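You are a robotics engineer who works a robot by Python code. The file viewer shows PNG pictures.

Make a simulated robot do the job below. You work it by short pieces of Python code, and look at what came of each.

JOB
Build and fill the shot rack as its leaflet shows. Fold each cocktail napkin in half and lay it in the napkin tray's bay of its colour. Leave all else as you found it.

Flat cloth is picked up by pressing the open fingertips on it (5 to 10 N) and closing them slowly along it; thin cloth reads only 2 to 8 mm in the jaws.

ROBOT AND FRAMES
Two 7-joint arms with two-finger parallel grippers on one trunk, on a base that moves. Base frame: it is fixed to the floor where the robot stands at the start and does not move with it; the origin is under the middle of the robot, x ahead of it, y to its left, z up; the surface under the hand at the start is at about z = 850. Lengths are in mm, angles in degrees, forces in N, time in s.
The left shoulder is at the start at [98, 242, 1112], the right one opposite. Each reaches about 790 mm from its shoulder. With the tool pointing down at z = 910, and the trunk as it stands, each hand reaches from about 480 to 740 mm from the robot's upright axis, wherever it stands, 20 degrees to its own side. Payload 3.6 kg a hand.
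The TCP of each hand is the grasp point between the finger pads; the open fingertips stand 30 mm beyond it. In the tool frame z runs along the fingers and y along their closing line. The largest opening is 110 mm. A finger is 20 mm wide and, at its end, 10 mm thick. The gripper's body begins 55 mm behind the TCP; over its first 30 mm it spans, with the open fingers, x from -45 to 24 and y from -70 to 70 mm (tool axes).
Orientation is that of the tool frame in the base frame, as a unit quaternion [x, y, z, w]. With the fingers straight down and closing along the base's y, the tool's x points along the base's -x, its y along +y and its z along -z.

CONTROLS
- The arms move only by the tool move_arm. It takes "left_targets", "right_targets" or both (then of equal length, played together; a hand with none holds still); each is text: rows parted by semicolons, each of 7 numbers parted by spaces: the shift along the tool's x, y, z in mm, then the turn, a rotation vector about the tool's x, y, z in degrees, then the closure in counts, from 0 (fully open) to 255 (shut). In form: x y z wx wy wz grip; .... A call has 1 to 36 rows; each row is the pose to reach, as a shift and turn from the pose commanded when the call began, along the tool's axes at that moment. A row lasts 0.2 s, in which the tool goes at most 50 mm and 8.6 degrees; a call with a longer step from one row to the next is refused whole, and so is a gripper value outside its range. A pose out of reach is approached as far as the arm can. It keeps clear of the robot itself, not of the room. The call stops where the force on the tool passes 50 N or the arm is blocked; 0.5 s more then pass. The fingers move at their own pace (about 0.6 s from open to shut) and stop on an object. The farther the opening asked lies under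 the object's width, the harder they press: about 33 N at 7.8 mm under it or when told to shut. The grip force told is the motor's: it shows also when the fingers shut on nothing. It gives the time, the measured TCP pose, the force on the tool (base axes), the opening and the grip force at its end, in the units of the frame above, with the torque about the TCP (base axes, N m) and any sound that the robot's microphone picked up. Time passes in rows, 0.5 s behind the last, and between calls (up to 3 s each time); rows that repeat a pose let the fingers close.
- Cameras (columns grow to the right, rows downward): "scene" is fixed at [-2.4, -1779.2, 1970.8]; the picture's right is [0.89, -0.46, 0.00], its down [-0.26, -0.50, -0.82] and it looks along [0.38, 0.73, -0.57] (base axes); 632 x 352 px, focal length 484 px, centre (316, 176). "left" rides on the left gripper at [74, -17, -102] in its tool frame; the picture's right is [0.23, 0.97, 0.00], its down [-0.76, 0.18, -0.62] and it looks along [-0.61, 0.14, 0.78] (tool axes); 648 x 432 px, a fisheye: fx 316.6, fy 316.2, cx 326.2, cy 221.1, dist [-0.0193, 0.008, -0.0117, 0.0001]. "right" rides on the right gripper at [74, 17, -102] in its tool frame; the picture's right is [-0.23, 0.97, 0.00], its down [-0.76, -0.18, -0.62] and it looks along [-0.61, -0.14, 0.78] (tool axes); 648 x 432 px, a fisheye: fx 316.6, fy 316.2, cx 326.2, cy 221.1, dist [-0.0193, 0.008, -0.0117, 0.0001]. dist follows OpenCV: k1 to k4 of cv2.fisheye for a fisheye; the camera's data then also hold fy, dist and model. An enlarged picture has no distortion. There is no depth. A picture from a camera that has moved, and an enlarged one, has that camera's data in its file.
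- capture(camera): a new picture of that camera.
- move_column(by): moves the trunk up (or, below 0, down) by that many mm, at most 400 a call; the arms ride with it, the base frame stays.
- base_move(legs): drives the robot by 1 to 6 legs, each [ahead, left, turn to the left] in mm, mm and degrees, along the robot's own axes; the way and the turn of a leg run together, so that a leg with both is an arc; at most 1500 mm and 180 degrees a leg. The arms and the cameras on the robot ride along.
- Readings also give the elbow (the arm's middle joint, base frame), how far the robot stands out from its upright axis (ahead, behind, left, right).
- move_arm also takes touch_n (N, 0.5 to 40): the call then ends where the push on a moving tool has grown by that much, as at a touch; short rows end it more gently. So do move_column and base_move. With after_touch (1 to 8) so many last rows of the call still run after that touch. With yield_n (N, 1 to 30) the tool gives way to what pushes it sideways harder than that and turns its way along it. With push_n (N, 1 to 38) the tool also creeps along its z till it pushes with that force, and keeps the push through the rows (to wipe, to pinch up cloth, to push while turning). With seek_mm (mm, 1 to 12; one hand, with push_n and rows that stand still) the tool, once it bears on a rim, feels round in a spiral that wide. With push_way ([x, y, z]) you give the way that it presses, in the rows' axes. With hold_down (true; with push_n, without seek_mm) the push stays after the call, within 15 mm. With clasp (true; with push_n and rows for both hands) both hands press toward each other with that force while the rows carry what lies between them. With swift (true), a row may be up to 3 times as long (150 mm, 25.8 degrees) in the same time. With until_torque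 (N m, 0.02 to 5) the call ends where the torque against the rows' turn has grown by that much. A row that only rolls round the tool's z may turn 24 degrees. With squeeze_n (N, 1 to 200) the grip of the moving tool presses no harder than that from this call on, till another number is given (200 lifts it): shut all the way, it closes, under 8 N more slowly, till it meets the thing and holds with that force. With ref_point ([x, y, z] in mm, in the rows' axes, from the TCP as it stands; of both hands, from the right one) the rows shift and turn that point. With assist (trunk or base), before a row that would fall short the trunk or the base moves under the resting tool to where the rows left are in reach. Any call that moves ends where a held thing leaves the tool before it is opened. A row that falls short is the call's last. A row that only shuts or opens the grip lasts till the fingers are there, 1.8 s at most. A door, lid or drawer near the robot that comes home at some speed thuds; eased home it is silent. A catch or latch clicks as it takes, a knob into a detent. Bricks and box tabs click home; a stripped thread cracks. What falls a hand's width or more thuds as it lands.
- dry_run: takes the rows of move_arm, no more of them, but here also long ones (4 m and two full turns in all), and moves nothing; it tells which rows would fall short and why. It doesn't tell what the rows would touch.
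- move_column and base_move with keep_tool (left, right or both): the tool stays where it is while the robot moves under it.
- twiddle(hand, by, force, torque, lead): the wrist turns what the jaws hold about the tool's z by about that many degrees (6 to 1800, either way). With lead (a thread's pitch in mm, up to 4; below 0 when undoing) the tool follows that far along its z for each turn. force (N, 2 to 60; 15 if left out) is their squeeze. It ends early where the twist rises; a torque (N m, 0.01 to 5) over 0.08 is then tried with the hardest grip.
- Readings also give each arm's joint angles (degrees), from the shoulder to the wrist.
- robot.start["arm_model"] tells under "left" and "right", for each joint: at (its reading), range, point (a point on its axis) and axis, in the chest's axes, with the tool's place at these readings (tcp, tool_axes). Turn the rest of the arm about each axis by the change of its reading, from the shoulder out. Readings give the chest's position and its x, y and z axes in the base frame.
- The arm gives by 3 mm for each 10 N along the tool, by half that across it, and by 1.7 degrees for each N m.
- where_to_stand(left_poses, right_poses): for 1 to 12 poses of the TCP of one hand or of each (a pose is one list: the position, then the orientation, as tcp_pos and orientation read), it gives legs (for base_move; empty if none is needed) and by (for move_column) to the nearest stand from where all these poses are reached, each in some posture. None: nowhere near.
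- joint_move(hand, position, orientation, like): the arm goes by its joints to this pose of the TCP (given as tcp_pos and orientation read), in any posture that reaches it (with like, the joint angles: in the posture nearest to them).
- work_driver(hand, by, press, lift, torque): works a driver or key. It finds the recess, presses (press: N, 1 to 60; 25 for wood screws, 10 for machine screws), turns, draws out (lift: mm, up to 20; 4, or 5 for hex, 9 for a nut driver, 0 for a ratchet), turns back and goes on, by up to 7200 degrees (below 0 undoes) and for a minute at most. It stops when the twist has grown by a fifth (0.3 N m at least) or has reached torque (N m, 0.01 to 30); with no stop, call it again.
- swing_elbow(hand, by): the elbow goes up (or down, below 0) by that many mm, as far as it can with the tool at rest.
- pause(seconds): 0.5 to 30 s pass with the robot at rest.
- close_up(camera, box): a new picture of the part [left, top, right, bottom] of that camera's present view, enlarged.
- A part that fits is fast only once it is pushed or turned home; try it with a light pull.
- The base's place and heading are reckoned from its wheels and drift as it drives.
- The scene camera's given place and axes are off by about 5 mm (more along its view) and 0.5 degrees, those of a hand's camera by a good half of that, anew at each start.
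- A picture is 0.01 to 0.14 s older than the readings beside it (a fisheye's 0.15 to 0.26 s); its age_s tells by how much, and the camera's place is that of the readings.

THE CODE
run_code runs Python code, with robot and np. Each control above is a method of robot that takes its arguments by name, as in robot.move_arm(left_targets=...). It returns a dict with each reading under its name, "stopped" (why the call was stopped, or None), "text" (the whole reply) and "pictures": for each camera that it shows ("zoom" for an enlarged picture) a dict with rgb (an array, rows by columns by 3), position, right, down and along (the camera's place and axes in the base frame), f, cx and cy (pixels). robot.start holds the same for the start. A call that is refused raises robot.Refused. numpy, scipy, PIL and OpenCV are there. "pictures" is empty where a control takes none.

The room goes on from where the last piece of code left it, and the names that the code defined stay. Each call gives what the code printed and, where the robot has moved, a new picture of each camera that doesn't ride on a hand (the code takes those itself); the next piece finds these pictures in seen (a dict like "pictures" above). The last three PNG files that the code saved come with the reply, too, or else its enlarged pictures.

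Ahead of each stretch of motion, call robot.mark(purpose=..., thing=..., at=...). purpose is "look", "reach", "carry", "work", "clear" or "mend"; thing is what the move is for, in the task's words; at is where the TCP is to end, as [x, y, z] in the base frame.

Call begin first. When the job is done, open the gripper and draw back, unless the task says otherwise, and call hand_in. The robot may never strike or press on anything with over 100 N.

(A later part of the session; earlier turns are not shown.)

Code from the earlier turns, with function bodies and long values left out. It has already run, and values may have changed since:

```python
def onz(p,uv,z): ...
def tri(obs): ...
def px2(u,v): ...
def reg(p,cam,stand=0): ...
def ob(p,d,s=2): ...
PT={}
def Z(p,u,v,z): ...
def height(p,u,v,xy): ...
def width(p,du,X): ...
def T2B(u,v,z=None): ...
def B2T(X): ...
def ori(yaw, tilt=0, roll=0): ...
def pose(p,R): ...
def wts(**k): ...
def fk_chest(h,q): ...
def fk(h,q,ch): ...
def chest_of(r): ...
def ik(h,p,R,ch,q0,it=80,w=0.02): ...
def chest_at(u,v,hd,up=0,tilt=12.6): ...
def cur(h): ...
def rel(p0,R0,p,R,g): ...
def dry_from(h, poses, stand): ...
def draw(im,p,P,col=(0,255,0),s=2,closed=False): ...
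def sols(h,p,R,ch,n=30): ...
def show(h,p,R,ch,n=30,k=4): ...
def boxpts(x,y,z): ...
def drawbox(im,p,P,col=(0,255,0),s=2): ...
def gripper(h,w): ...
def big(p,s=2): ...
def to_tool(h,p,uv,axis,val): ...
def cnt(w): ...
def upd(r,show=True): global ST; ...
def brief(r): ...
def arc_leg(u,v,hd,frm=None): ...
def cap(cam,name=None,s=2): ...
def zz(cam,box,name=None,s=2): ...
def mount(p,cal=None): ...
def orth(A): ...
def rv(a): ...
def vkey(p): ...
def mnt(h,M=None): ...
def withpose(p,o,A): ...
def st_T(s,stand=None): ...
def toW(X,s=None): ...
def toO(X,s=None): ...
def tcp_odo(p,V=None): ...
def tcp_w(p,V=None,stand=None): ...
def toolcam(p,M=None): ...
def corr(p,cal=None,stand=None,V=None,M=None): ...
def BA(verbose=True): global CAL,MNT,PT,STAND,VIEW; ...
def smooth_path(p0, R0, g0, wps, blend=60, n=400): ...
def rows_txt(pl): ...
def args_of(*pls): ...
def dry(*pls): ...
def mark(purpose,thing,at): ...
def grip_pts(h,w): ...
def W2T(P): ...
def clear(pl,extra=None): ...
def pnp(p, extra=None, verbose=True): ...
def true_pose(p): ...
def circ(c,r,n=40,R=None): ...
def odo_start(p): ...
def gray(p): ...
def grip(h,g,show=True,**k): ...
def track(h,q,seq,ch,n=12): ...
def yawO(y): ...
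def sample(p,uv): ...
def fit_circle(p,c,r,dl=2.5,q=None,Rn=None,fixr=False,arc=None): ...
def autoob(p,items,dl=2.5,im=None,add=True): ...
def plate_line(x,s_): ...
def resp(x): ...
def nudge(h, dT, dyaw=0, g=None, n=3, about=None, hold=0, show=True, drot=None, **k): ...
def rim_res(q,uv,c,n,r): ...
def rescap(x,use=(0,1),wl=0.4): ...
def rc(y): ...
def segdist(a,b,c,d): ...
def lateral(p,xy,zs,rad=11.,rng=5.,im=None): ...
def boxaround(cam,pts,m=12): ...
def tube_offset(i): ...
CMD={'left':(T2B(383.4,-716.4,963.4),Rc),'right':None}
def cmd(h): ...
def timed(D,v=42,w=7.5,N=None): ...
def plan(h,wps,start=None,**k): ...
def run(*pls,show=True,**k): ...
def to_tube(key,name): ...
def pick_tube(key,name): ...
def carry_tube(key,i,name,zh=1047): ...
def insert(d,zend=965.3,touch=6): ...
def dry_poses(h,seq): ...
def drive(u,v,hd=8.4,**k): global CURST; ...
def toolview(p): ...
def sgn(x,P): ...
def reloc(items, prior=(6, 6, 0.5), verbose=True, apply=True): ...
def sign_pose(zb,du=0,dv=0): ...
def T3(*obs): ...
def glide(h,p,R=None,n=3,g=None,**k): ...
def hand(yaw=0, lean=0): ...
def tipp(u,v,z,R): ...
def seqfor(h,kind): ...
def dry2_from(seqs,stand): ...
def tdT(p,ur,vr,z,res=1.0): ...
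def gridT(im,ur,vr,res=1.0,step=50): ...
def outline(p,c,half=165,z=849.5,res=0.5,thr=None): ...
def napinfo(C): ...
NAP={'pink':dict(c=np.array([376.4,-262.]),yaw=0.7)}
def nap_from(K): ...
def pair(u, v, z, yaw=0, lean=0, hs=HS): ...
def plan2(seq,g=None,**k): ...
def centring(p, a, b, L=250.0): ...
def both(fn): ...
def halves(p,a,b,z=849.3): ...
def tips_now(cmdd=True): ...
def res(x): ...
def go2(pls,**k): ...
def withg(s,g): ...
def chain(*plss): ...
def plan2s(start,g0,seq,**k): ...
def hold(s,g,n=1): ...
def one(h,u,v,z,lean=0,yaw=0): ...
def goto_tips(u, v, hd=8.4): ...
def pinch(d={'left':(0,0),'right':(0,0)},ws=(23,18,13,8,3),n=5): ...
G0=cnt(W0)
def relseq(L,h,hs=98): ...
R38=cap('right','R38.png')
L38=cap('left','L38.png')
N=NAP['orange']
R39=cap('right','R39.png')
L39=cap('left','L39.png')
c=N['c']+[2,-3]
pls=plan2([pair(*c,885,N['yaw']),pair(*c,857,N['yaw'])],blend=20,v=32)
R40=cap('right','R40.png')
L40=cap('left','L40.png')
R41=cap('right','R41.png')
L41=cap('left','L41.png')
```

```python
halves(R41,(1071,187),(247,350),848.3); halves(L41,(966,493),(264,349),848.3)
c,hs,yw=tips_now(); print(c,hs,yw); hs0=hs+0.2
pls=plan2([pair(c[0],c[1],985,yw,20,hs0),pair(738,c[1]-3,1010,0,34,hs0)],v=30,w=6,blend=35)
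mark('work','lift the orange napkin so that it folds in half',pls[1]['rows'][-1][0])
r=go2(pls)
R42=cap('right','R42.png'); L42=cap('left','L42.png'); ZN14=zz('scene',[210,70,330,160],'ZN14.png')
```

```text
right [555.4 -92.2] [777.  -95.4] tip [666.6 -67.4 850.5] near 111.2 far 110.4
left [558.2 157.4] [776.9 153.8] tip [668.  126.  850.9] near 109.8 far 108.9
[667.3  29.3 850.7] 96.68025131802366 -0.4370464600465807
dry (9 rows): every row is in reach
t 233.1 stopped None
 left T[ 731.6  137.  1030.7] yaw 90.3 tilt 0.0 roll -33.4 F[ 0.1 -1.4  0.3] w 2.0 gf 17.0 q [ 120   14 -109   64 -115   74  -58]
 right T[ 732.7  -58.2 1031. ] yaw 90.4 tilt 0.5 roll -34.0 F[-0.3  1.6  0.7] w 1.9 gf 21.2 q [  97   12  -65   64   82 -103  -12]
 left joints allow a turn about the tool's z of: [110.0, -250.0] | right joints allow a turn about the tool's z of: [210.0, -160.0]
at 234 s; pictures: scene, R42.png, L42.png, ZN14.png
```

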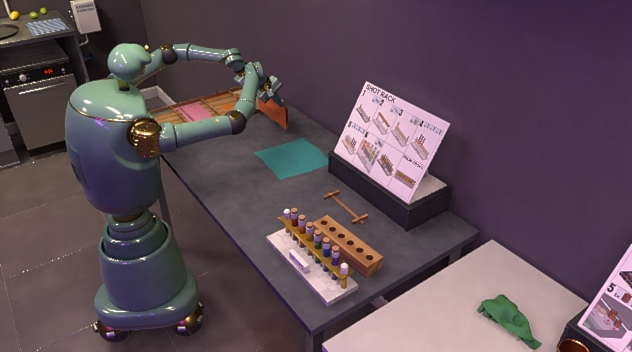

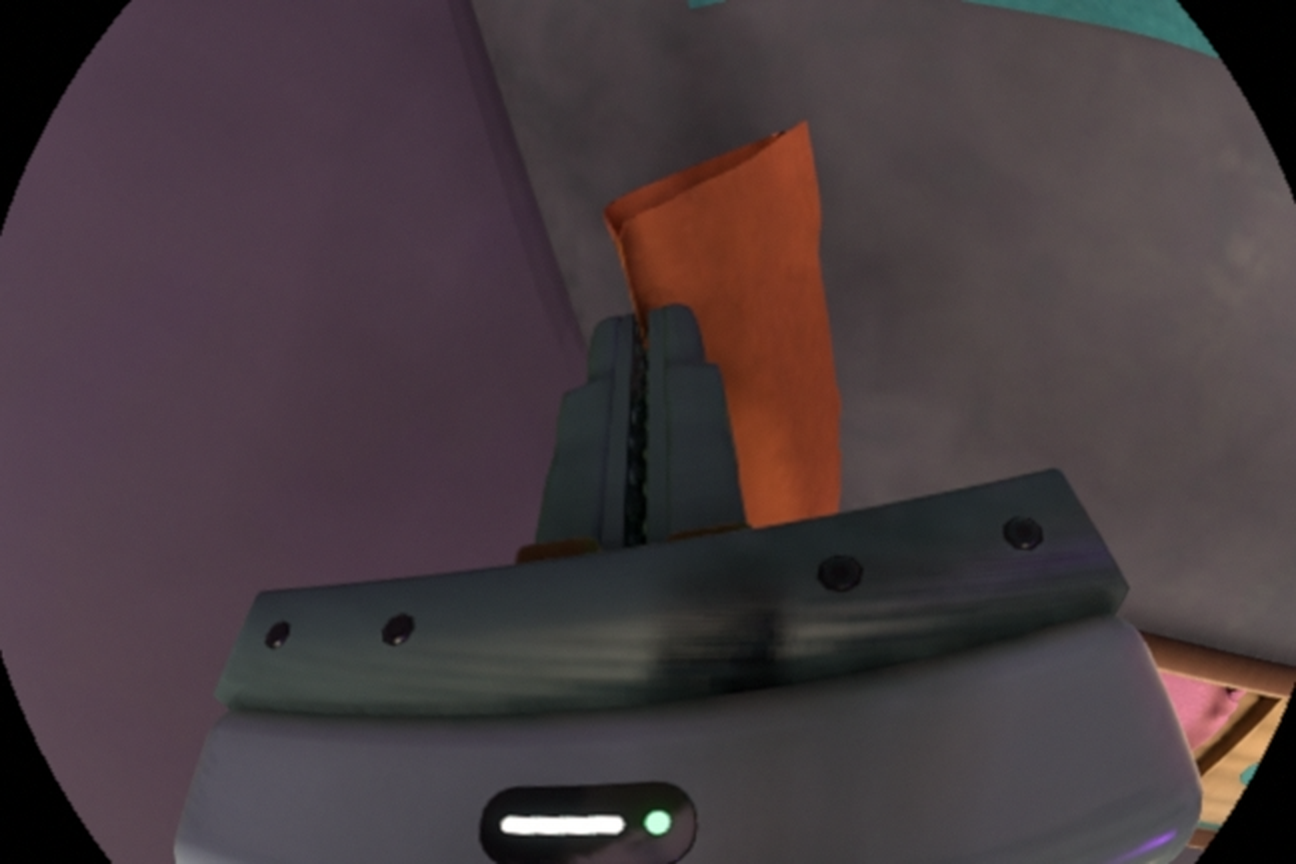

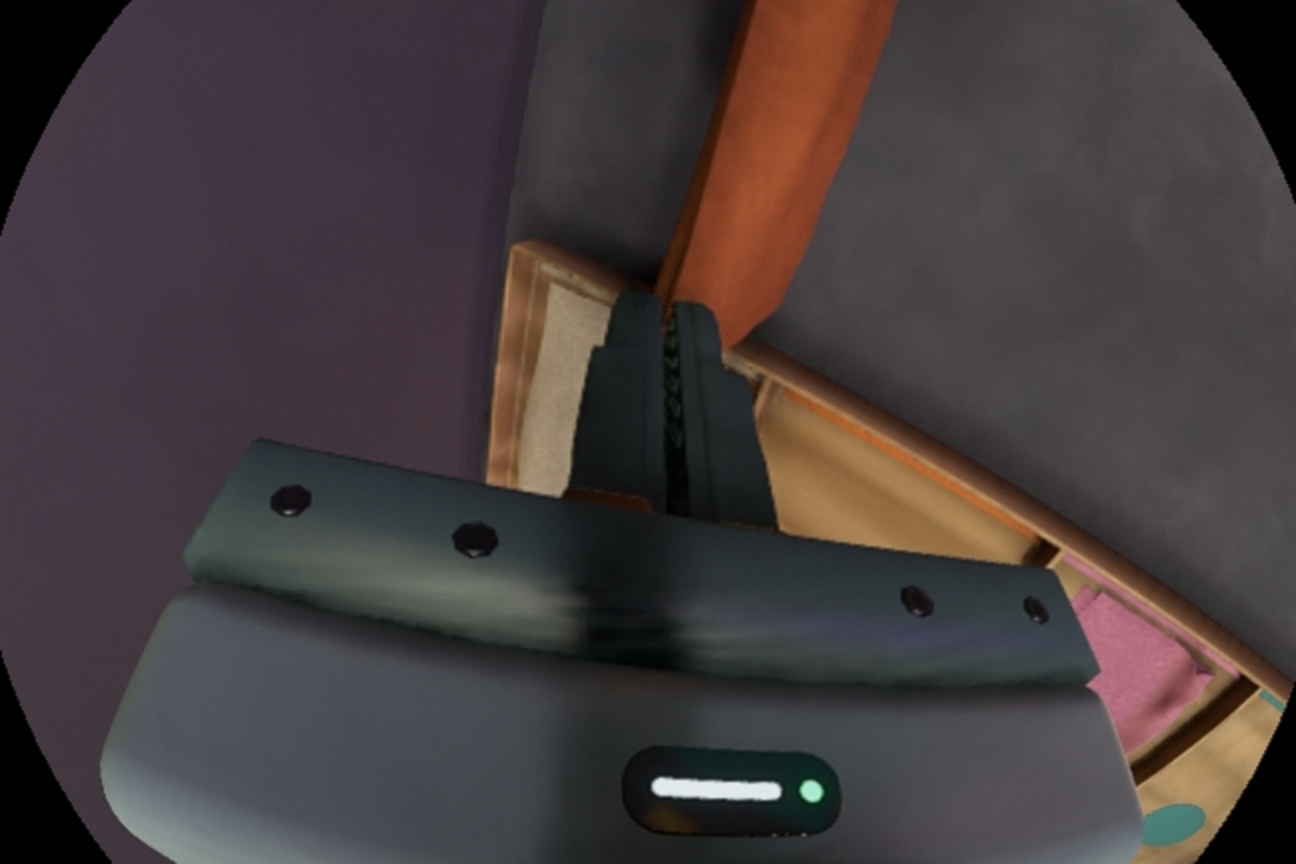

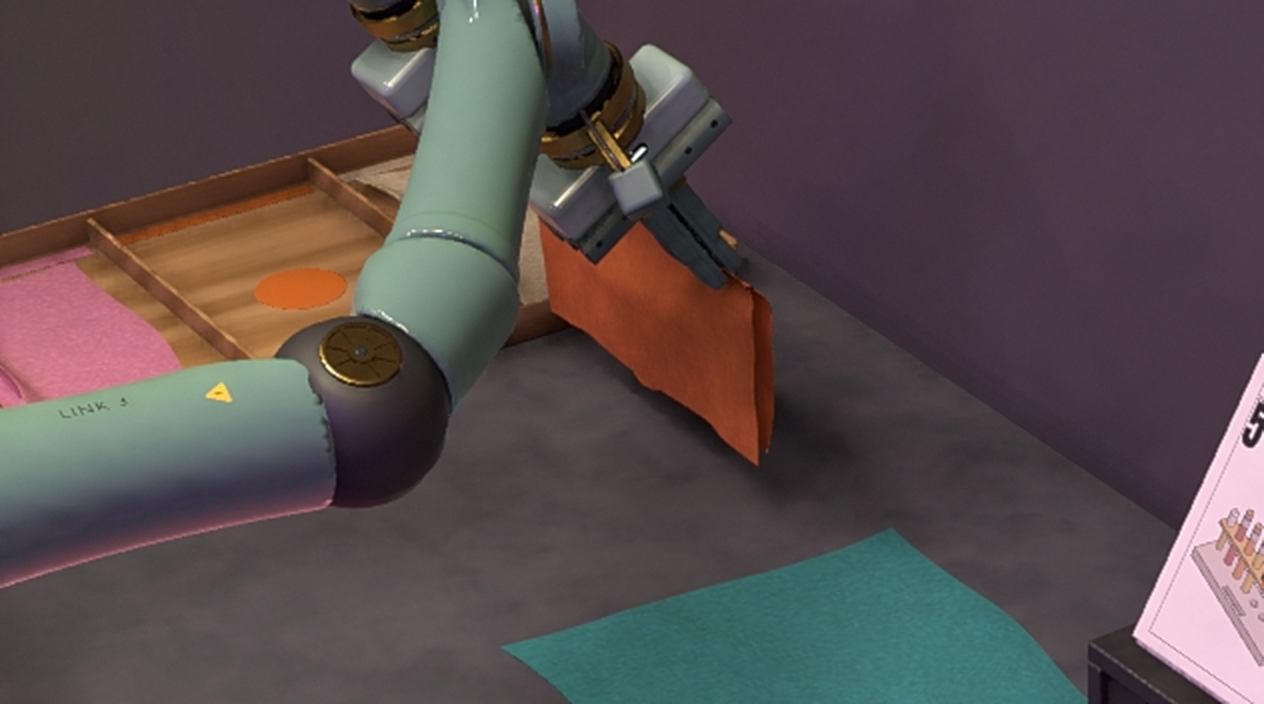

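```python
X,e=T3((R42,(807,121)),(ZN14,(758,466))); print(W2T(X),e)
X2,e=T3((L42,(782,305)),(ZN14,(551,311))); print(W2T(X2),e,tips_now(False))
if min(X[2],X2[2])>882:
    mark('carry','orange napkin to the orange bay',pair(612,337,867,0,35)['right'][0])
    r=goto_tips(733,339)
    R43=cap('right','R43.png'); L43=cap('left','L43.png'); ZN15=zz('scene',[170,55,300,135],'ZN15.png'); print(tips_now(False))
```

```text
[741.  -96.4 888.2] [0.0, 0.0]
[745.3 153.2 885.7] [0.1, 0.1] (array([ 738.5,   26.6, 1005.9]), np.float64(97.45296852528882), np.float64(-0.20646562462284593))
t 236.6 stopped None
 left T[ 723.1  456.  1030.2] yaw 89.8 tilt -0.1 roll -33.3 F[-0.6 -1.2 -0.2] w 2.0 gf 17.2 q [ 120   14 -109   64 -115   74  -58]
 right T[ 723.1  259.2 1031. ] yaw 90.0 tilt 0.1 roll -34.0 F[-1.2  2.5  0.7] w 1.9 gf 21.5 q [  98   12  -65   64   82 -104  -12]
leg [ -4.  317.6  -0.4] now [  4.8 340.    0. ] 8.085925386025101
(array([ 732.9,  344.6, 1005.6]), np.float64(98.27783766333651), np.float64(-0.5085383507995008))
at 237 s; pictures: scene, R43.png, L43.png, ZN15.png
```

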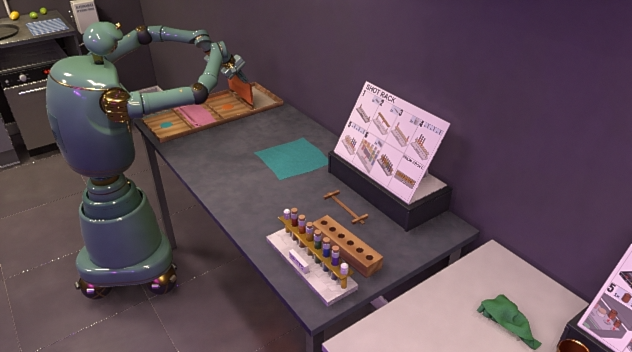

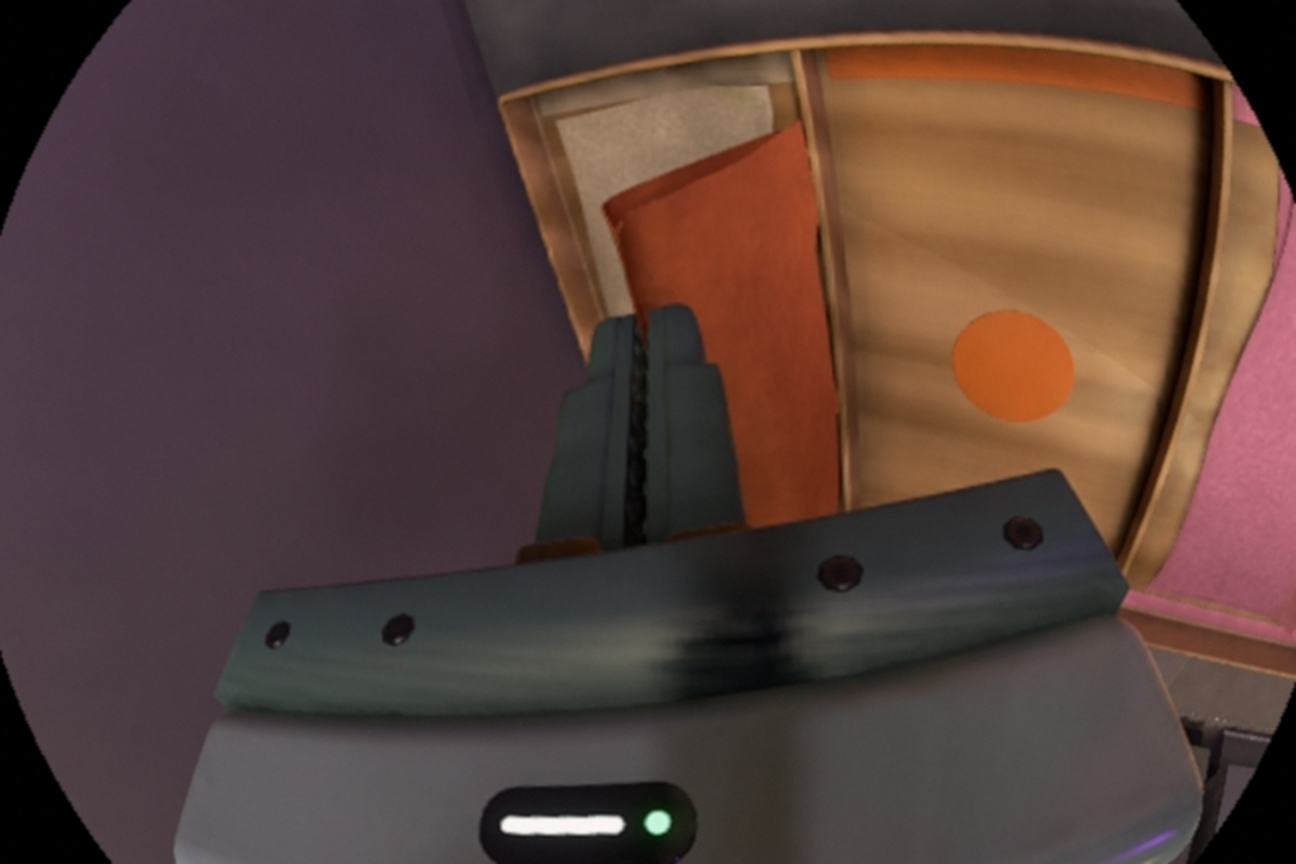

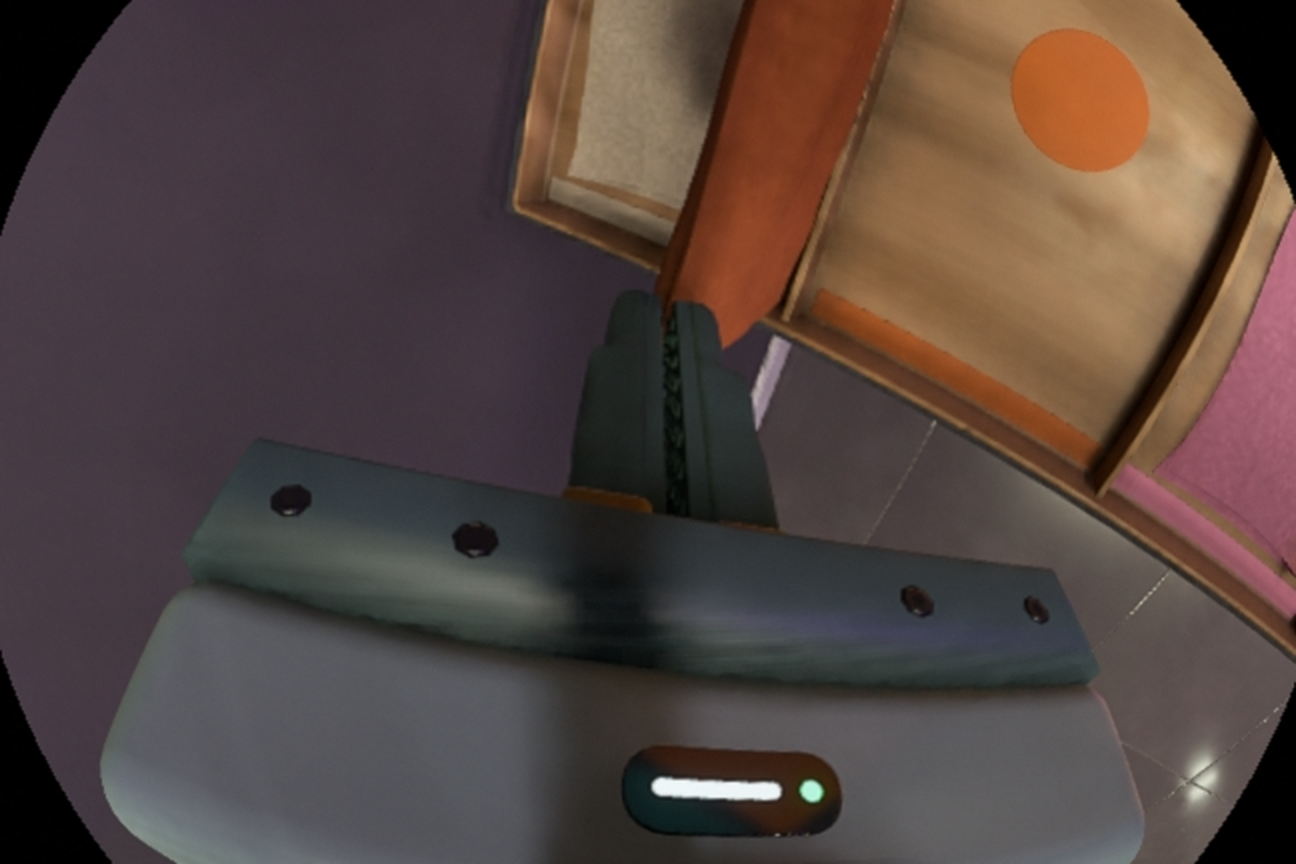

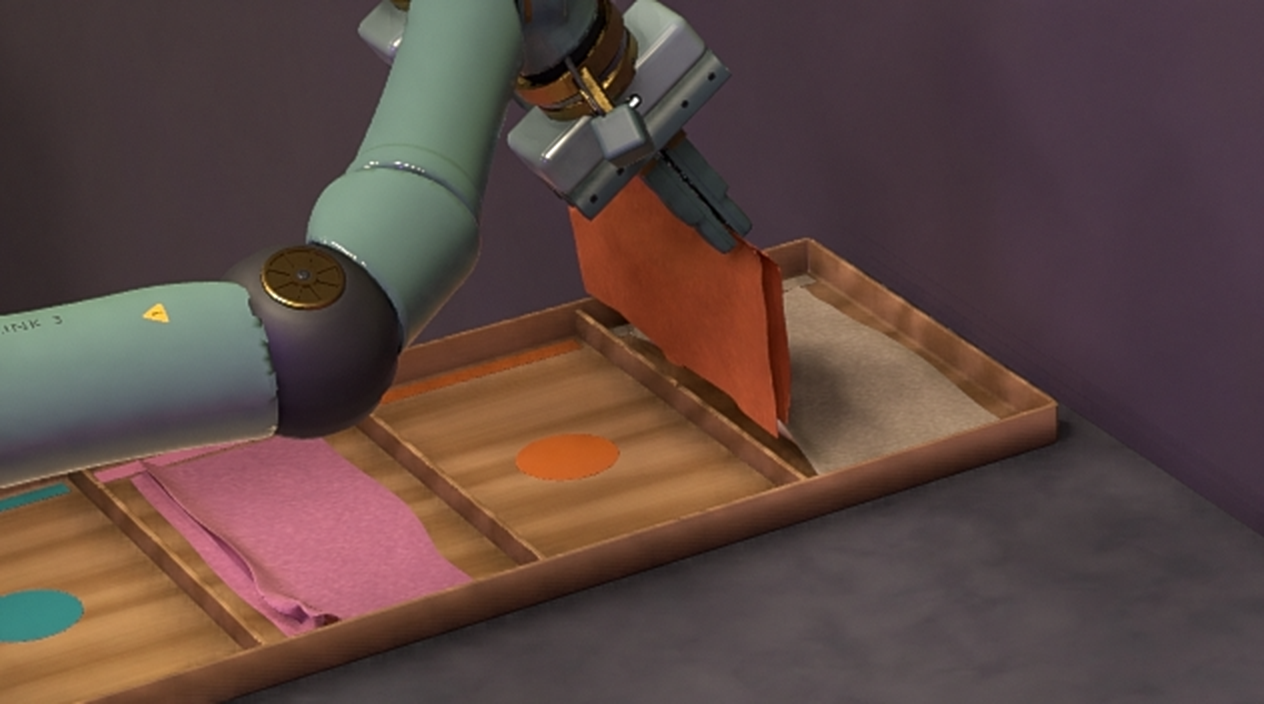

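```python
PT['dOr']=T2B(660.7,339.3,851.5)
reloc([(R43,'tFR',(499,98)),(R43,'dOr',(1013,366)),(L43,'dOr',(1080,99)),(L43,'d3L',(786,320)),(L43,'d2L',(1101,496)),(L43,'tFL',(513,208))])
X,e=T3((R43,(801,121)),(ZN15,(777,437))); X2,e2=T3((L43,(782,305)),(ZN15,(584,291))); c,_,_=tips_now(False); print(W2T(X),e,W2T(X2),e2,c)
def lay(uc,v_,hs,leans=(35,35,35,36)):
    return plan2([pair(uc+69,v_,986,0,leans[0],hs),pair(uc+59,v_,969,0,leans[1],hs),pair(uc+26,v_,944,0,leans[2],hs),pair(uc-45,v_,872,0,leans[3],hs)],v=16,w=4.5,blend=12)
v_=337.5; hs=hs0
r=go2(lay(660.5,v_,hs))
R44=cap('right','R44.png'); L44=cap('left','L44.png'); ZN16=zz('scene',[180,75,270,130],'ZN16.png'); print(tips_now(False))
```

```text
stand [-6.1 -6.1 -0.6] -> [-4.7 -3.4 -0.8] res [ 0.5  1.   0.9  0.9  0.9 -0.9 -0.7 -0.8 -1.  -0.4  0.4 -0.1]
[737.5 220.4 889.1] [0.5, 0.5] [742.5 472.  885.6] [0.1, 0.1] [ 734.7  345.1 1005.6]
dry (14 rows): every row is in reach
t 240.0 stopped None
 left T[602.5 442.7 895.7] yaw 90.8 tilt 0.0 roll -35.8 F[ 0.1  0.9 -0.6] w 2.0 gf 17.0 q [ 114   23 -117  102 -143   73  -17]
 right T[604.1 248.7 895.9] yaw 90.7 tilt 0.2 roll -35.8 F[-0.7 -0.2 -0.3] w 1.9 gf 21.4 q [  79   28  -73  103   71 -106   12]
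 left joints allow a turn about the tool's z of: [180.0, -210.0] | right joints allow a turn about the tool's z of: [210.0, -190.0]
(array([615.7, 335.1, 871.5]), np.float64(96.98162558630933), np.float64(-0.3005788357005012))
at 240 s; pictures: scene, R44.png, L44.png, ZN16.png
```

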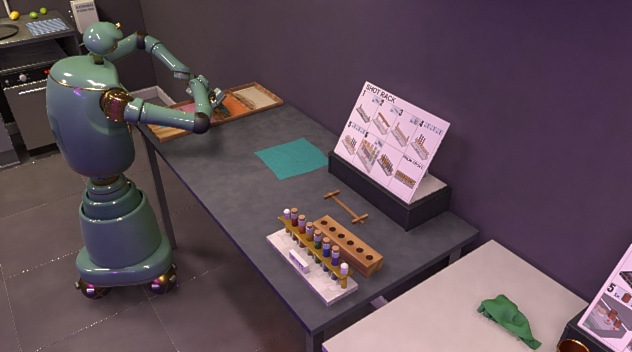

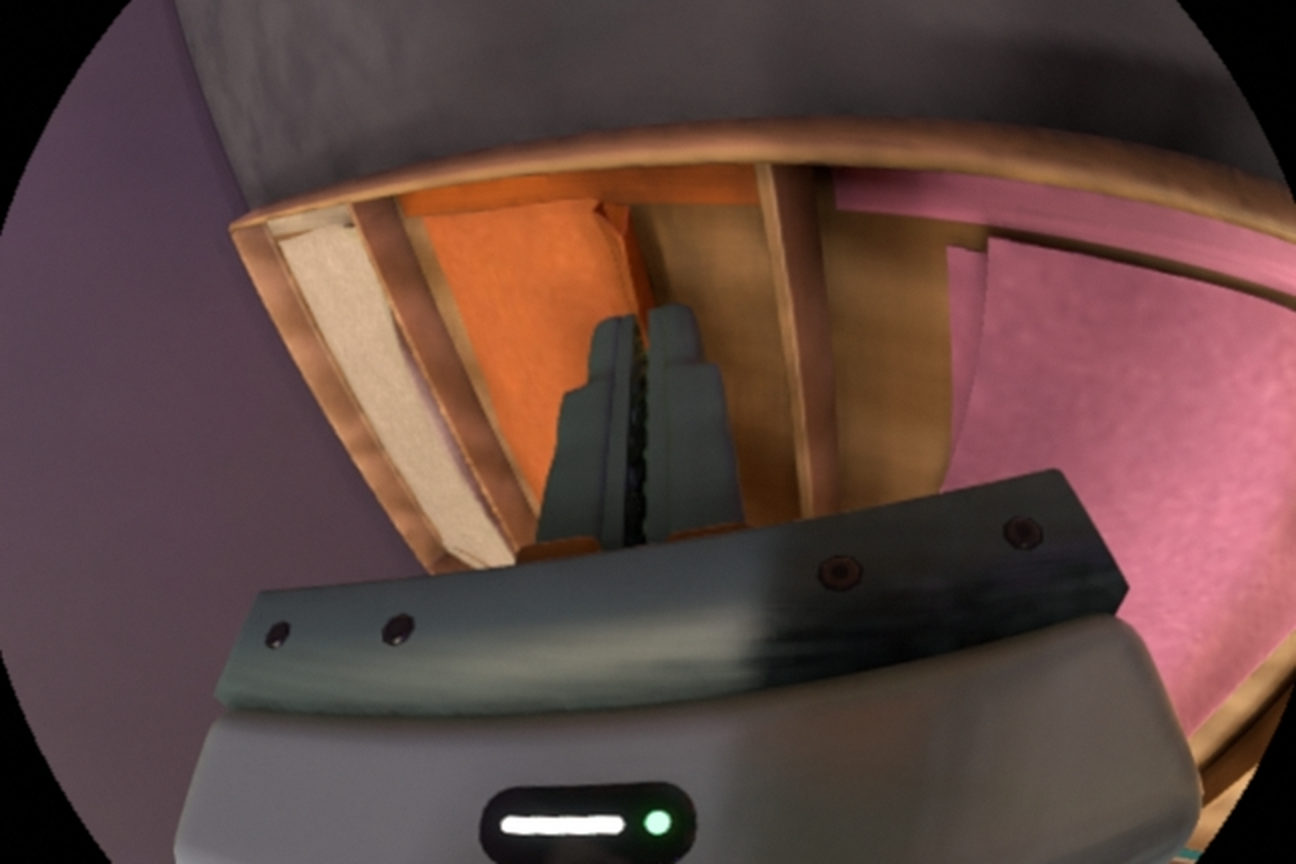

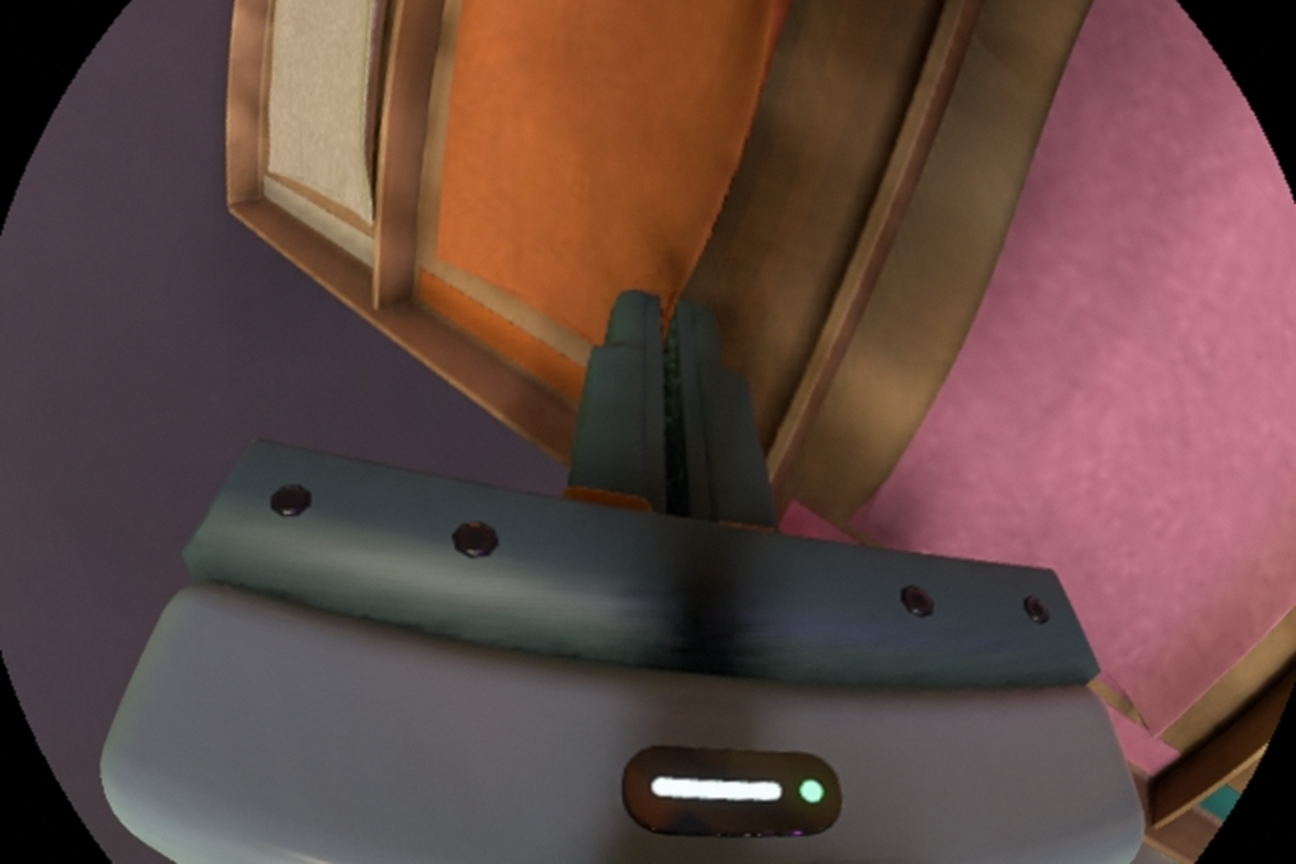

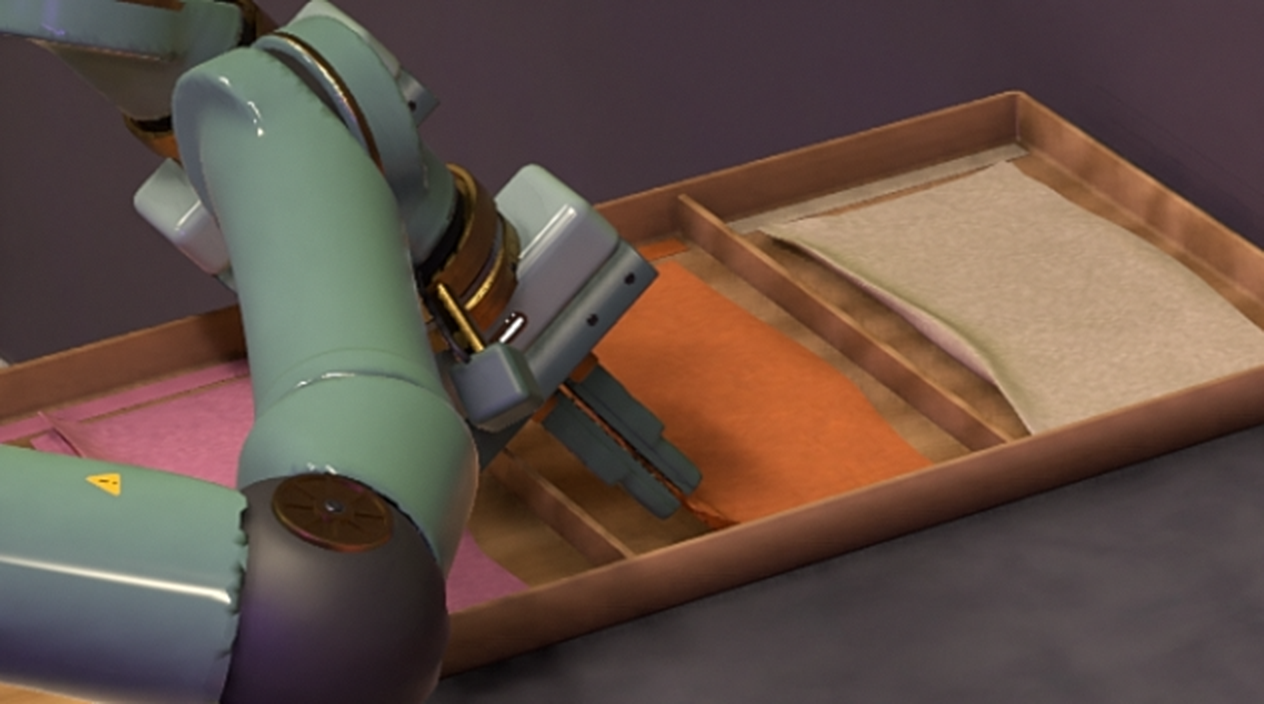

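```python
print(W2T(Z(R44,424,217,854)),W2T(Z(L44,437,256,854)),'div',W2T(Z(R44,353,205,868.5)),W2T(Z(L44,376,309,868.5)))
uf=611.5; e=pair(uf,v_+2,867,0,35,hs)
A=plan2([e],v=10,w=3)
r=go2(chain(A,hold(e,cnt(14))))
mark('clear','let go of the orange napkin',pair(668,v_,955,-2,8)['right'][0])
B=plan2([withg(pair(uf-18,v_+1,896,0,34,hs),cnt(22)),withg(pair(600,v_,935,-1,24),cnt(34)),withg(pair(668,v_,955,-3,8),G0)],v=30,blend=22)
r=go2(B)
R45=cap('right','R45.png'); L45=cap('left','L45.png'); ZN17=zz('scene',[180,75,290,135],'ZN17.png')
```

```text
[720.6 208.4 854. ] [723.5 457.9 854. ] div [740.4 194.7 868.5] [742.7 484.2 868.5]
dry (4 rows): every row is in reach
t 241.5 stopped None
 left T[597.7 445.4 891.8] yaw 90.8 tilt -0.1 roll -35.3 F[-0.6 -0.1  0. ] w 14.2 gf 0.1 q [ 114   23 -118  103 -144   73  -17]
 right T[600.4 254.4 890.4] yaw 90.9 tilt 0.1 roll -34.8 F[ 0.2 -0.2 -0.1] w 14.0 gf 0.1 q [  79   27  -73  103   71 -106   12]
 left joints allow a turn about the tool's z of: [180.0, -210.0] | right joints allow a turn about the tool's z of: [210.0, -190.0]
dry (8 rows): every row is in reach
t 243.7 stopped None
 left T[672.4 444.5 985.6] yaw 87.9 tilt 0.1 roll -8.0 F[-0.4  0.2  0. ] w 44.0 gf 0.0 q [ 118    8 -112   51  -99   94  -81]
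 right T[664.8 253.4 984.7] yaw 87.9 tilt -0.2 roll -8.0 F[0.5 0.8 0.9] w 43.8 gf 0.0 q [  98   10  -67   56  111 -125   -2]
 left joints allow a turn about the tool's z of: [90.0, -250.0] | right joints allow a turn about the tool's z of: [200.0, -170.0]
at 244 s; pictures: scene, R45.png, L45.png, ZN17.png
```

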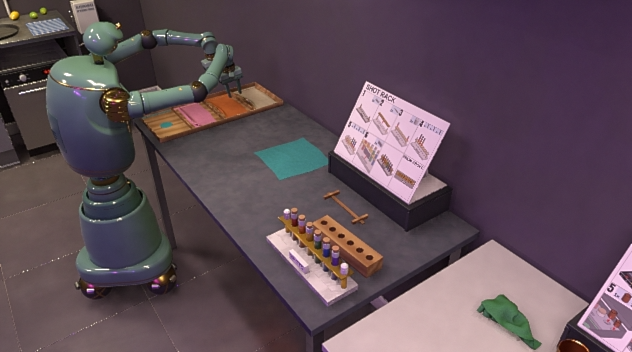

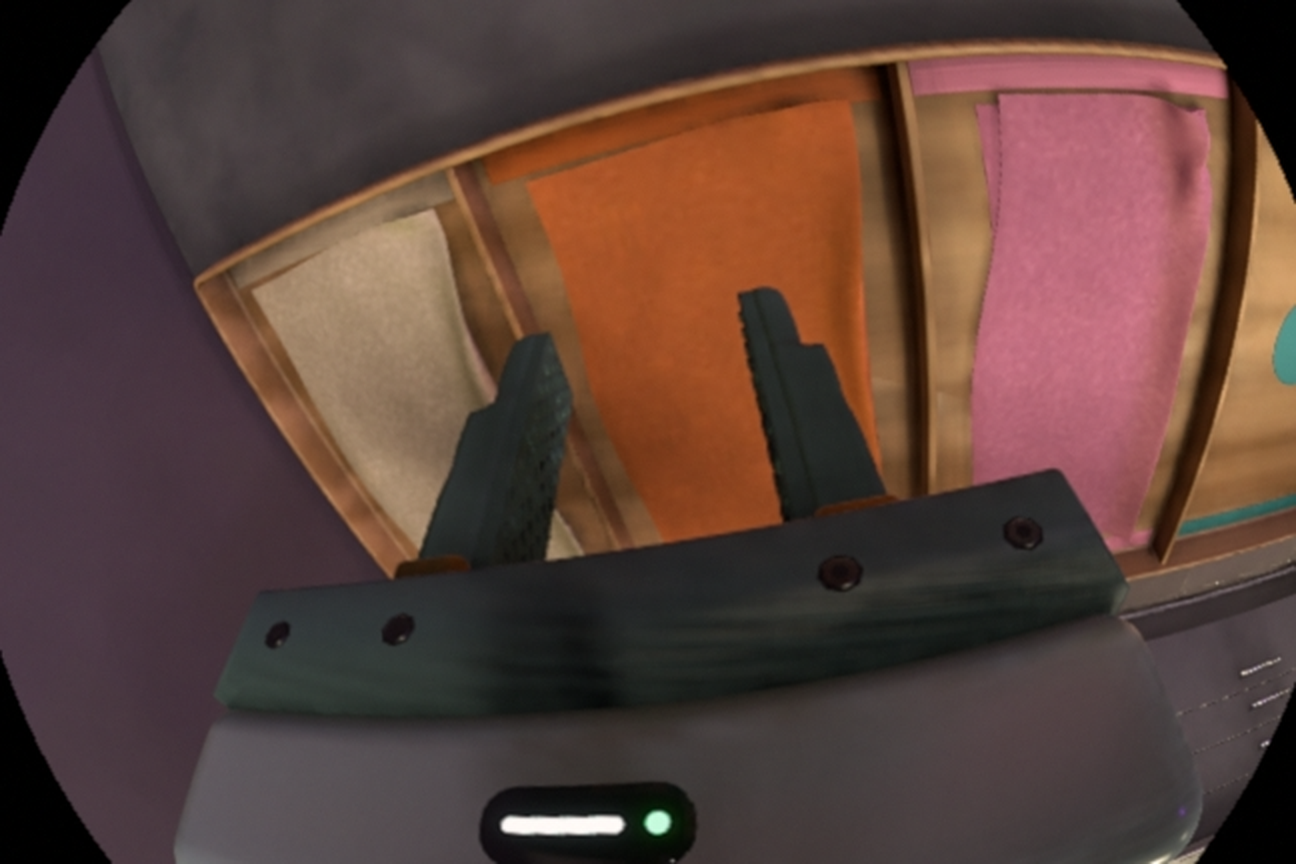

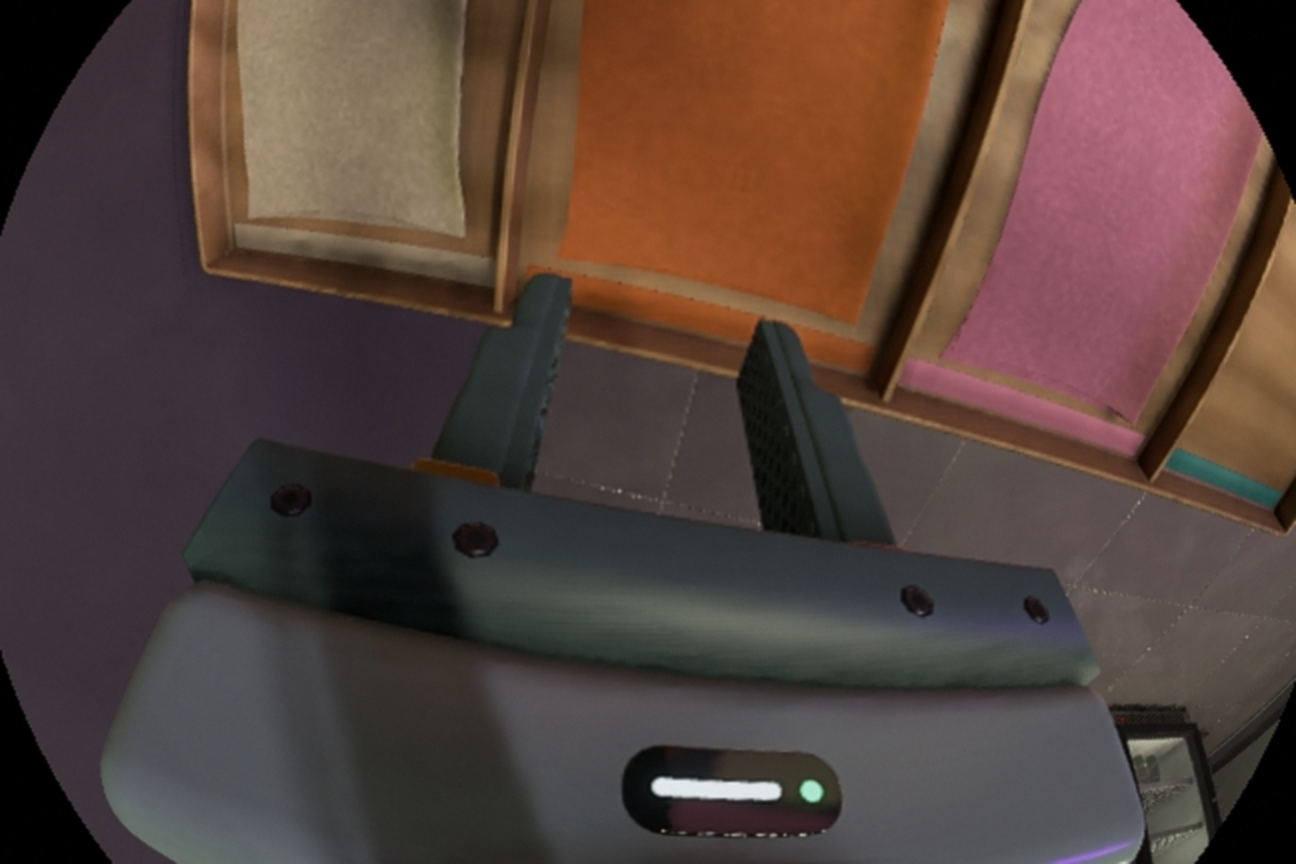

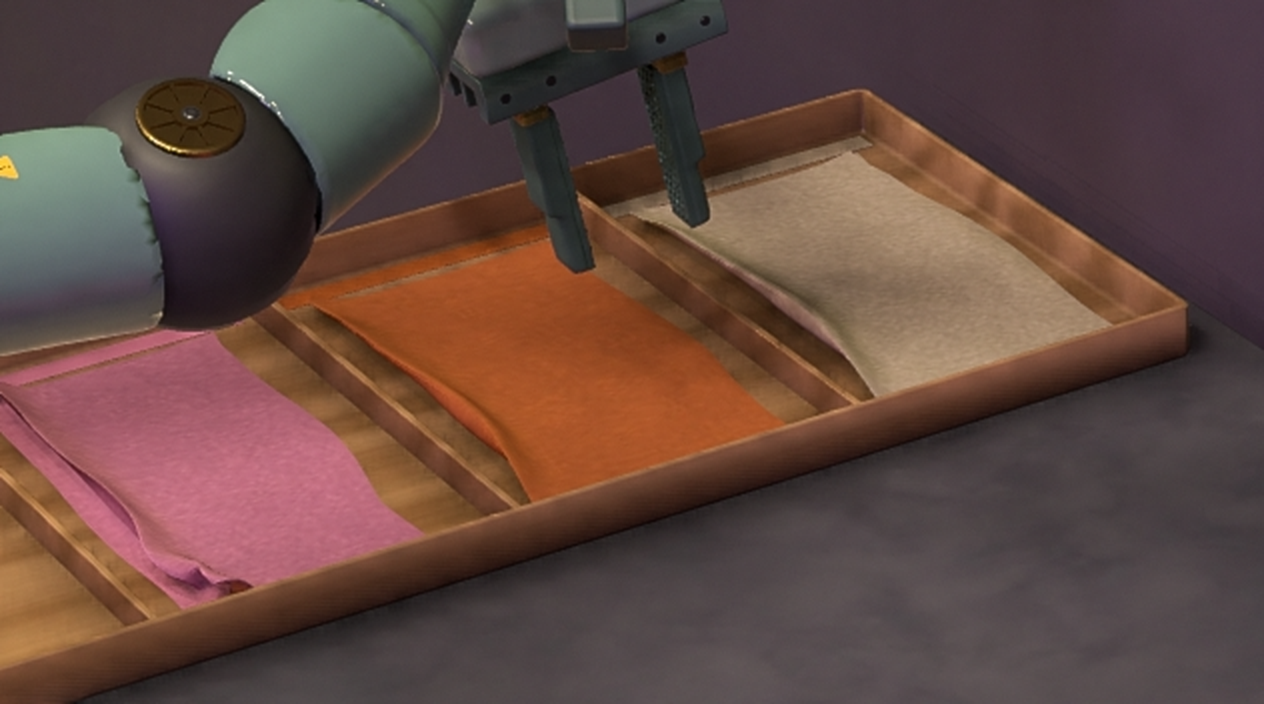

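```python
print('orange',[W2T(Z(p,*uv,854))[:2].round(0) for p,uv in ((R45,(527,183)),(R45,(851,100)),(L45,(558,257)),(L45,(858,323)))])
NAP['teal']=nap_from({k:W2T(PT['teal'+k]) for k in ('NL','NR','FL','FR')}); N=NAP['teal']; print(N)
s_=pair(N['c'][0],N['c'][1]-15,955,-3,8)
clear(dict(h='right',D=[s_['right']+(G0,)]))
mark('reach','teal napkin',pair(*N['c'],851)['right'][0])
r=goto_tips(N['c'][0]+1,N['c'][1]-2)
R46=cap('right','R46.png'); L46=cap('left','L46.png'); print(tips_now(False))
```

```text
orange [array([720., 215.]), array([596., 211.]), array([723., 462.]), array([597., 459.])]
{'c': array([ 665.4, -259.7]), 'yaw': np.float64(-4.185968164913546), 'yaw_u': np.float64(-4.733096385036652), 'size': (np.float64(249.44402012431055), np.float64(248.68785403750292))}
room {'table': 102, 'box': 75, 'leaflet': 67, 'tubes': 328, 'postL': 317, 'postR': 564, 'white': 665, 'capL': 307, 'capR': 558, 'plate': 306, 'block': 303, 'sign': 451}
t 247.1 stopped None
 left T[ 676.9 -156.2  986.1] yaw 88.4 tilt 0.3 roll -7.9 F[ 0.  -0.1 -1.4] w 44.0 gf 0.0 q [ 118    8 -112   51  -99   94  -81]
 right T[ 671.2 -349.1  985.2] yaw 88.4 tilt -0.1 roll -8.0 F[-0.4  0.2 -0.2] w 43.8 gf 0.0 q [  98   10  -67   56  111 -125   -2]
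leg [   0.8 -604.6    0.5] now [  -4.8 -264.1    0. ] 8.83228847229754
(array([ 665. , -264.3,  955.9]), np.float64(96.59491349534467), np.float64(-2.4514944683985678))
at 247 s; pictures: scene, R46.png, L46.png
```

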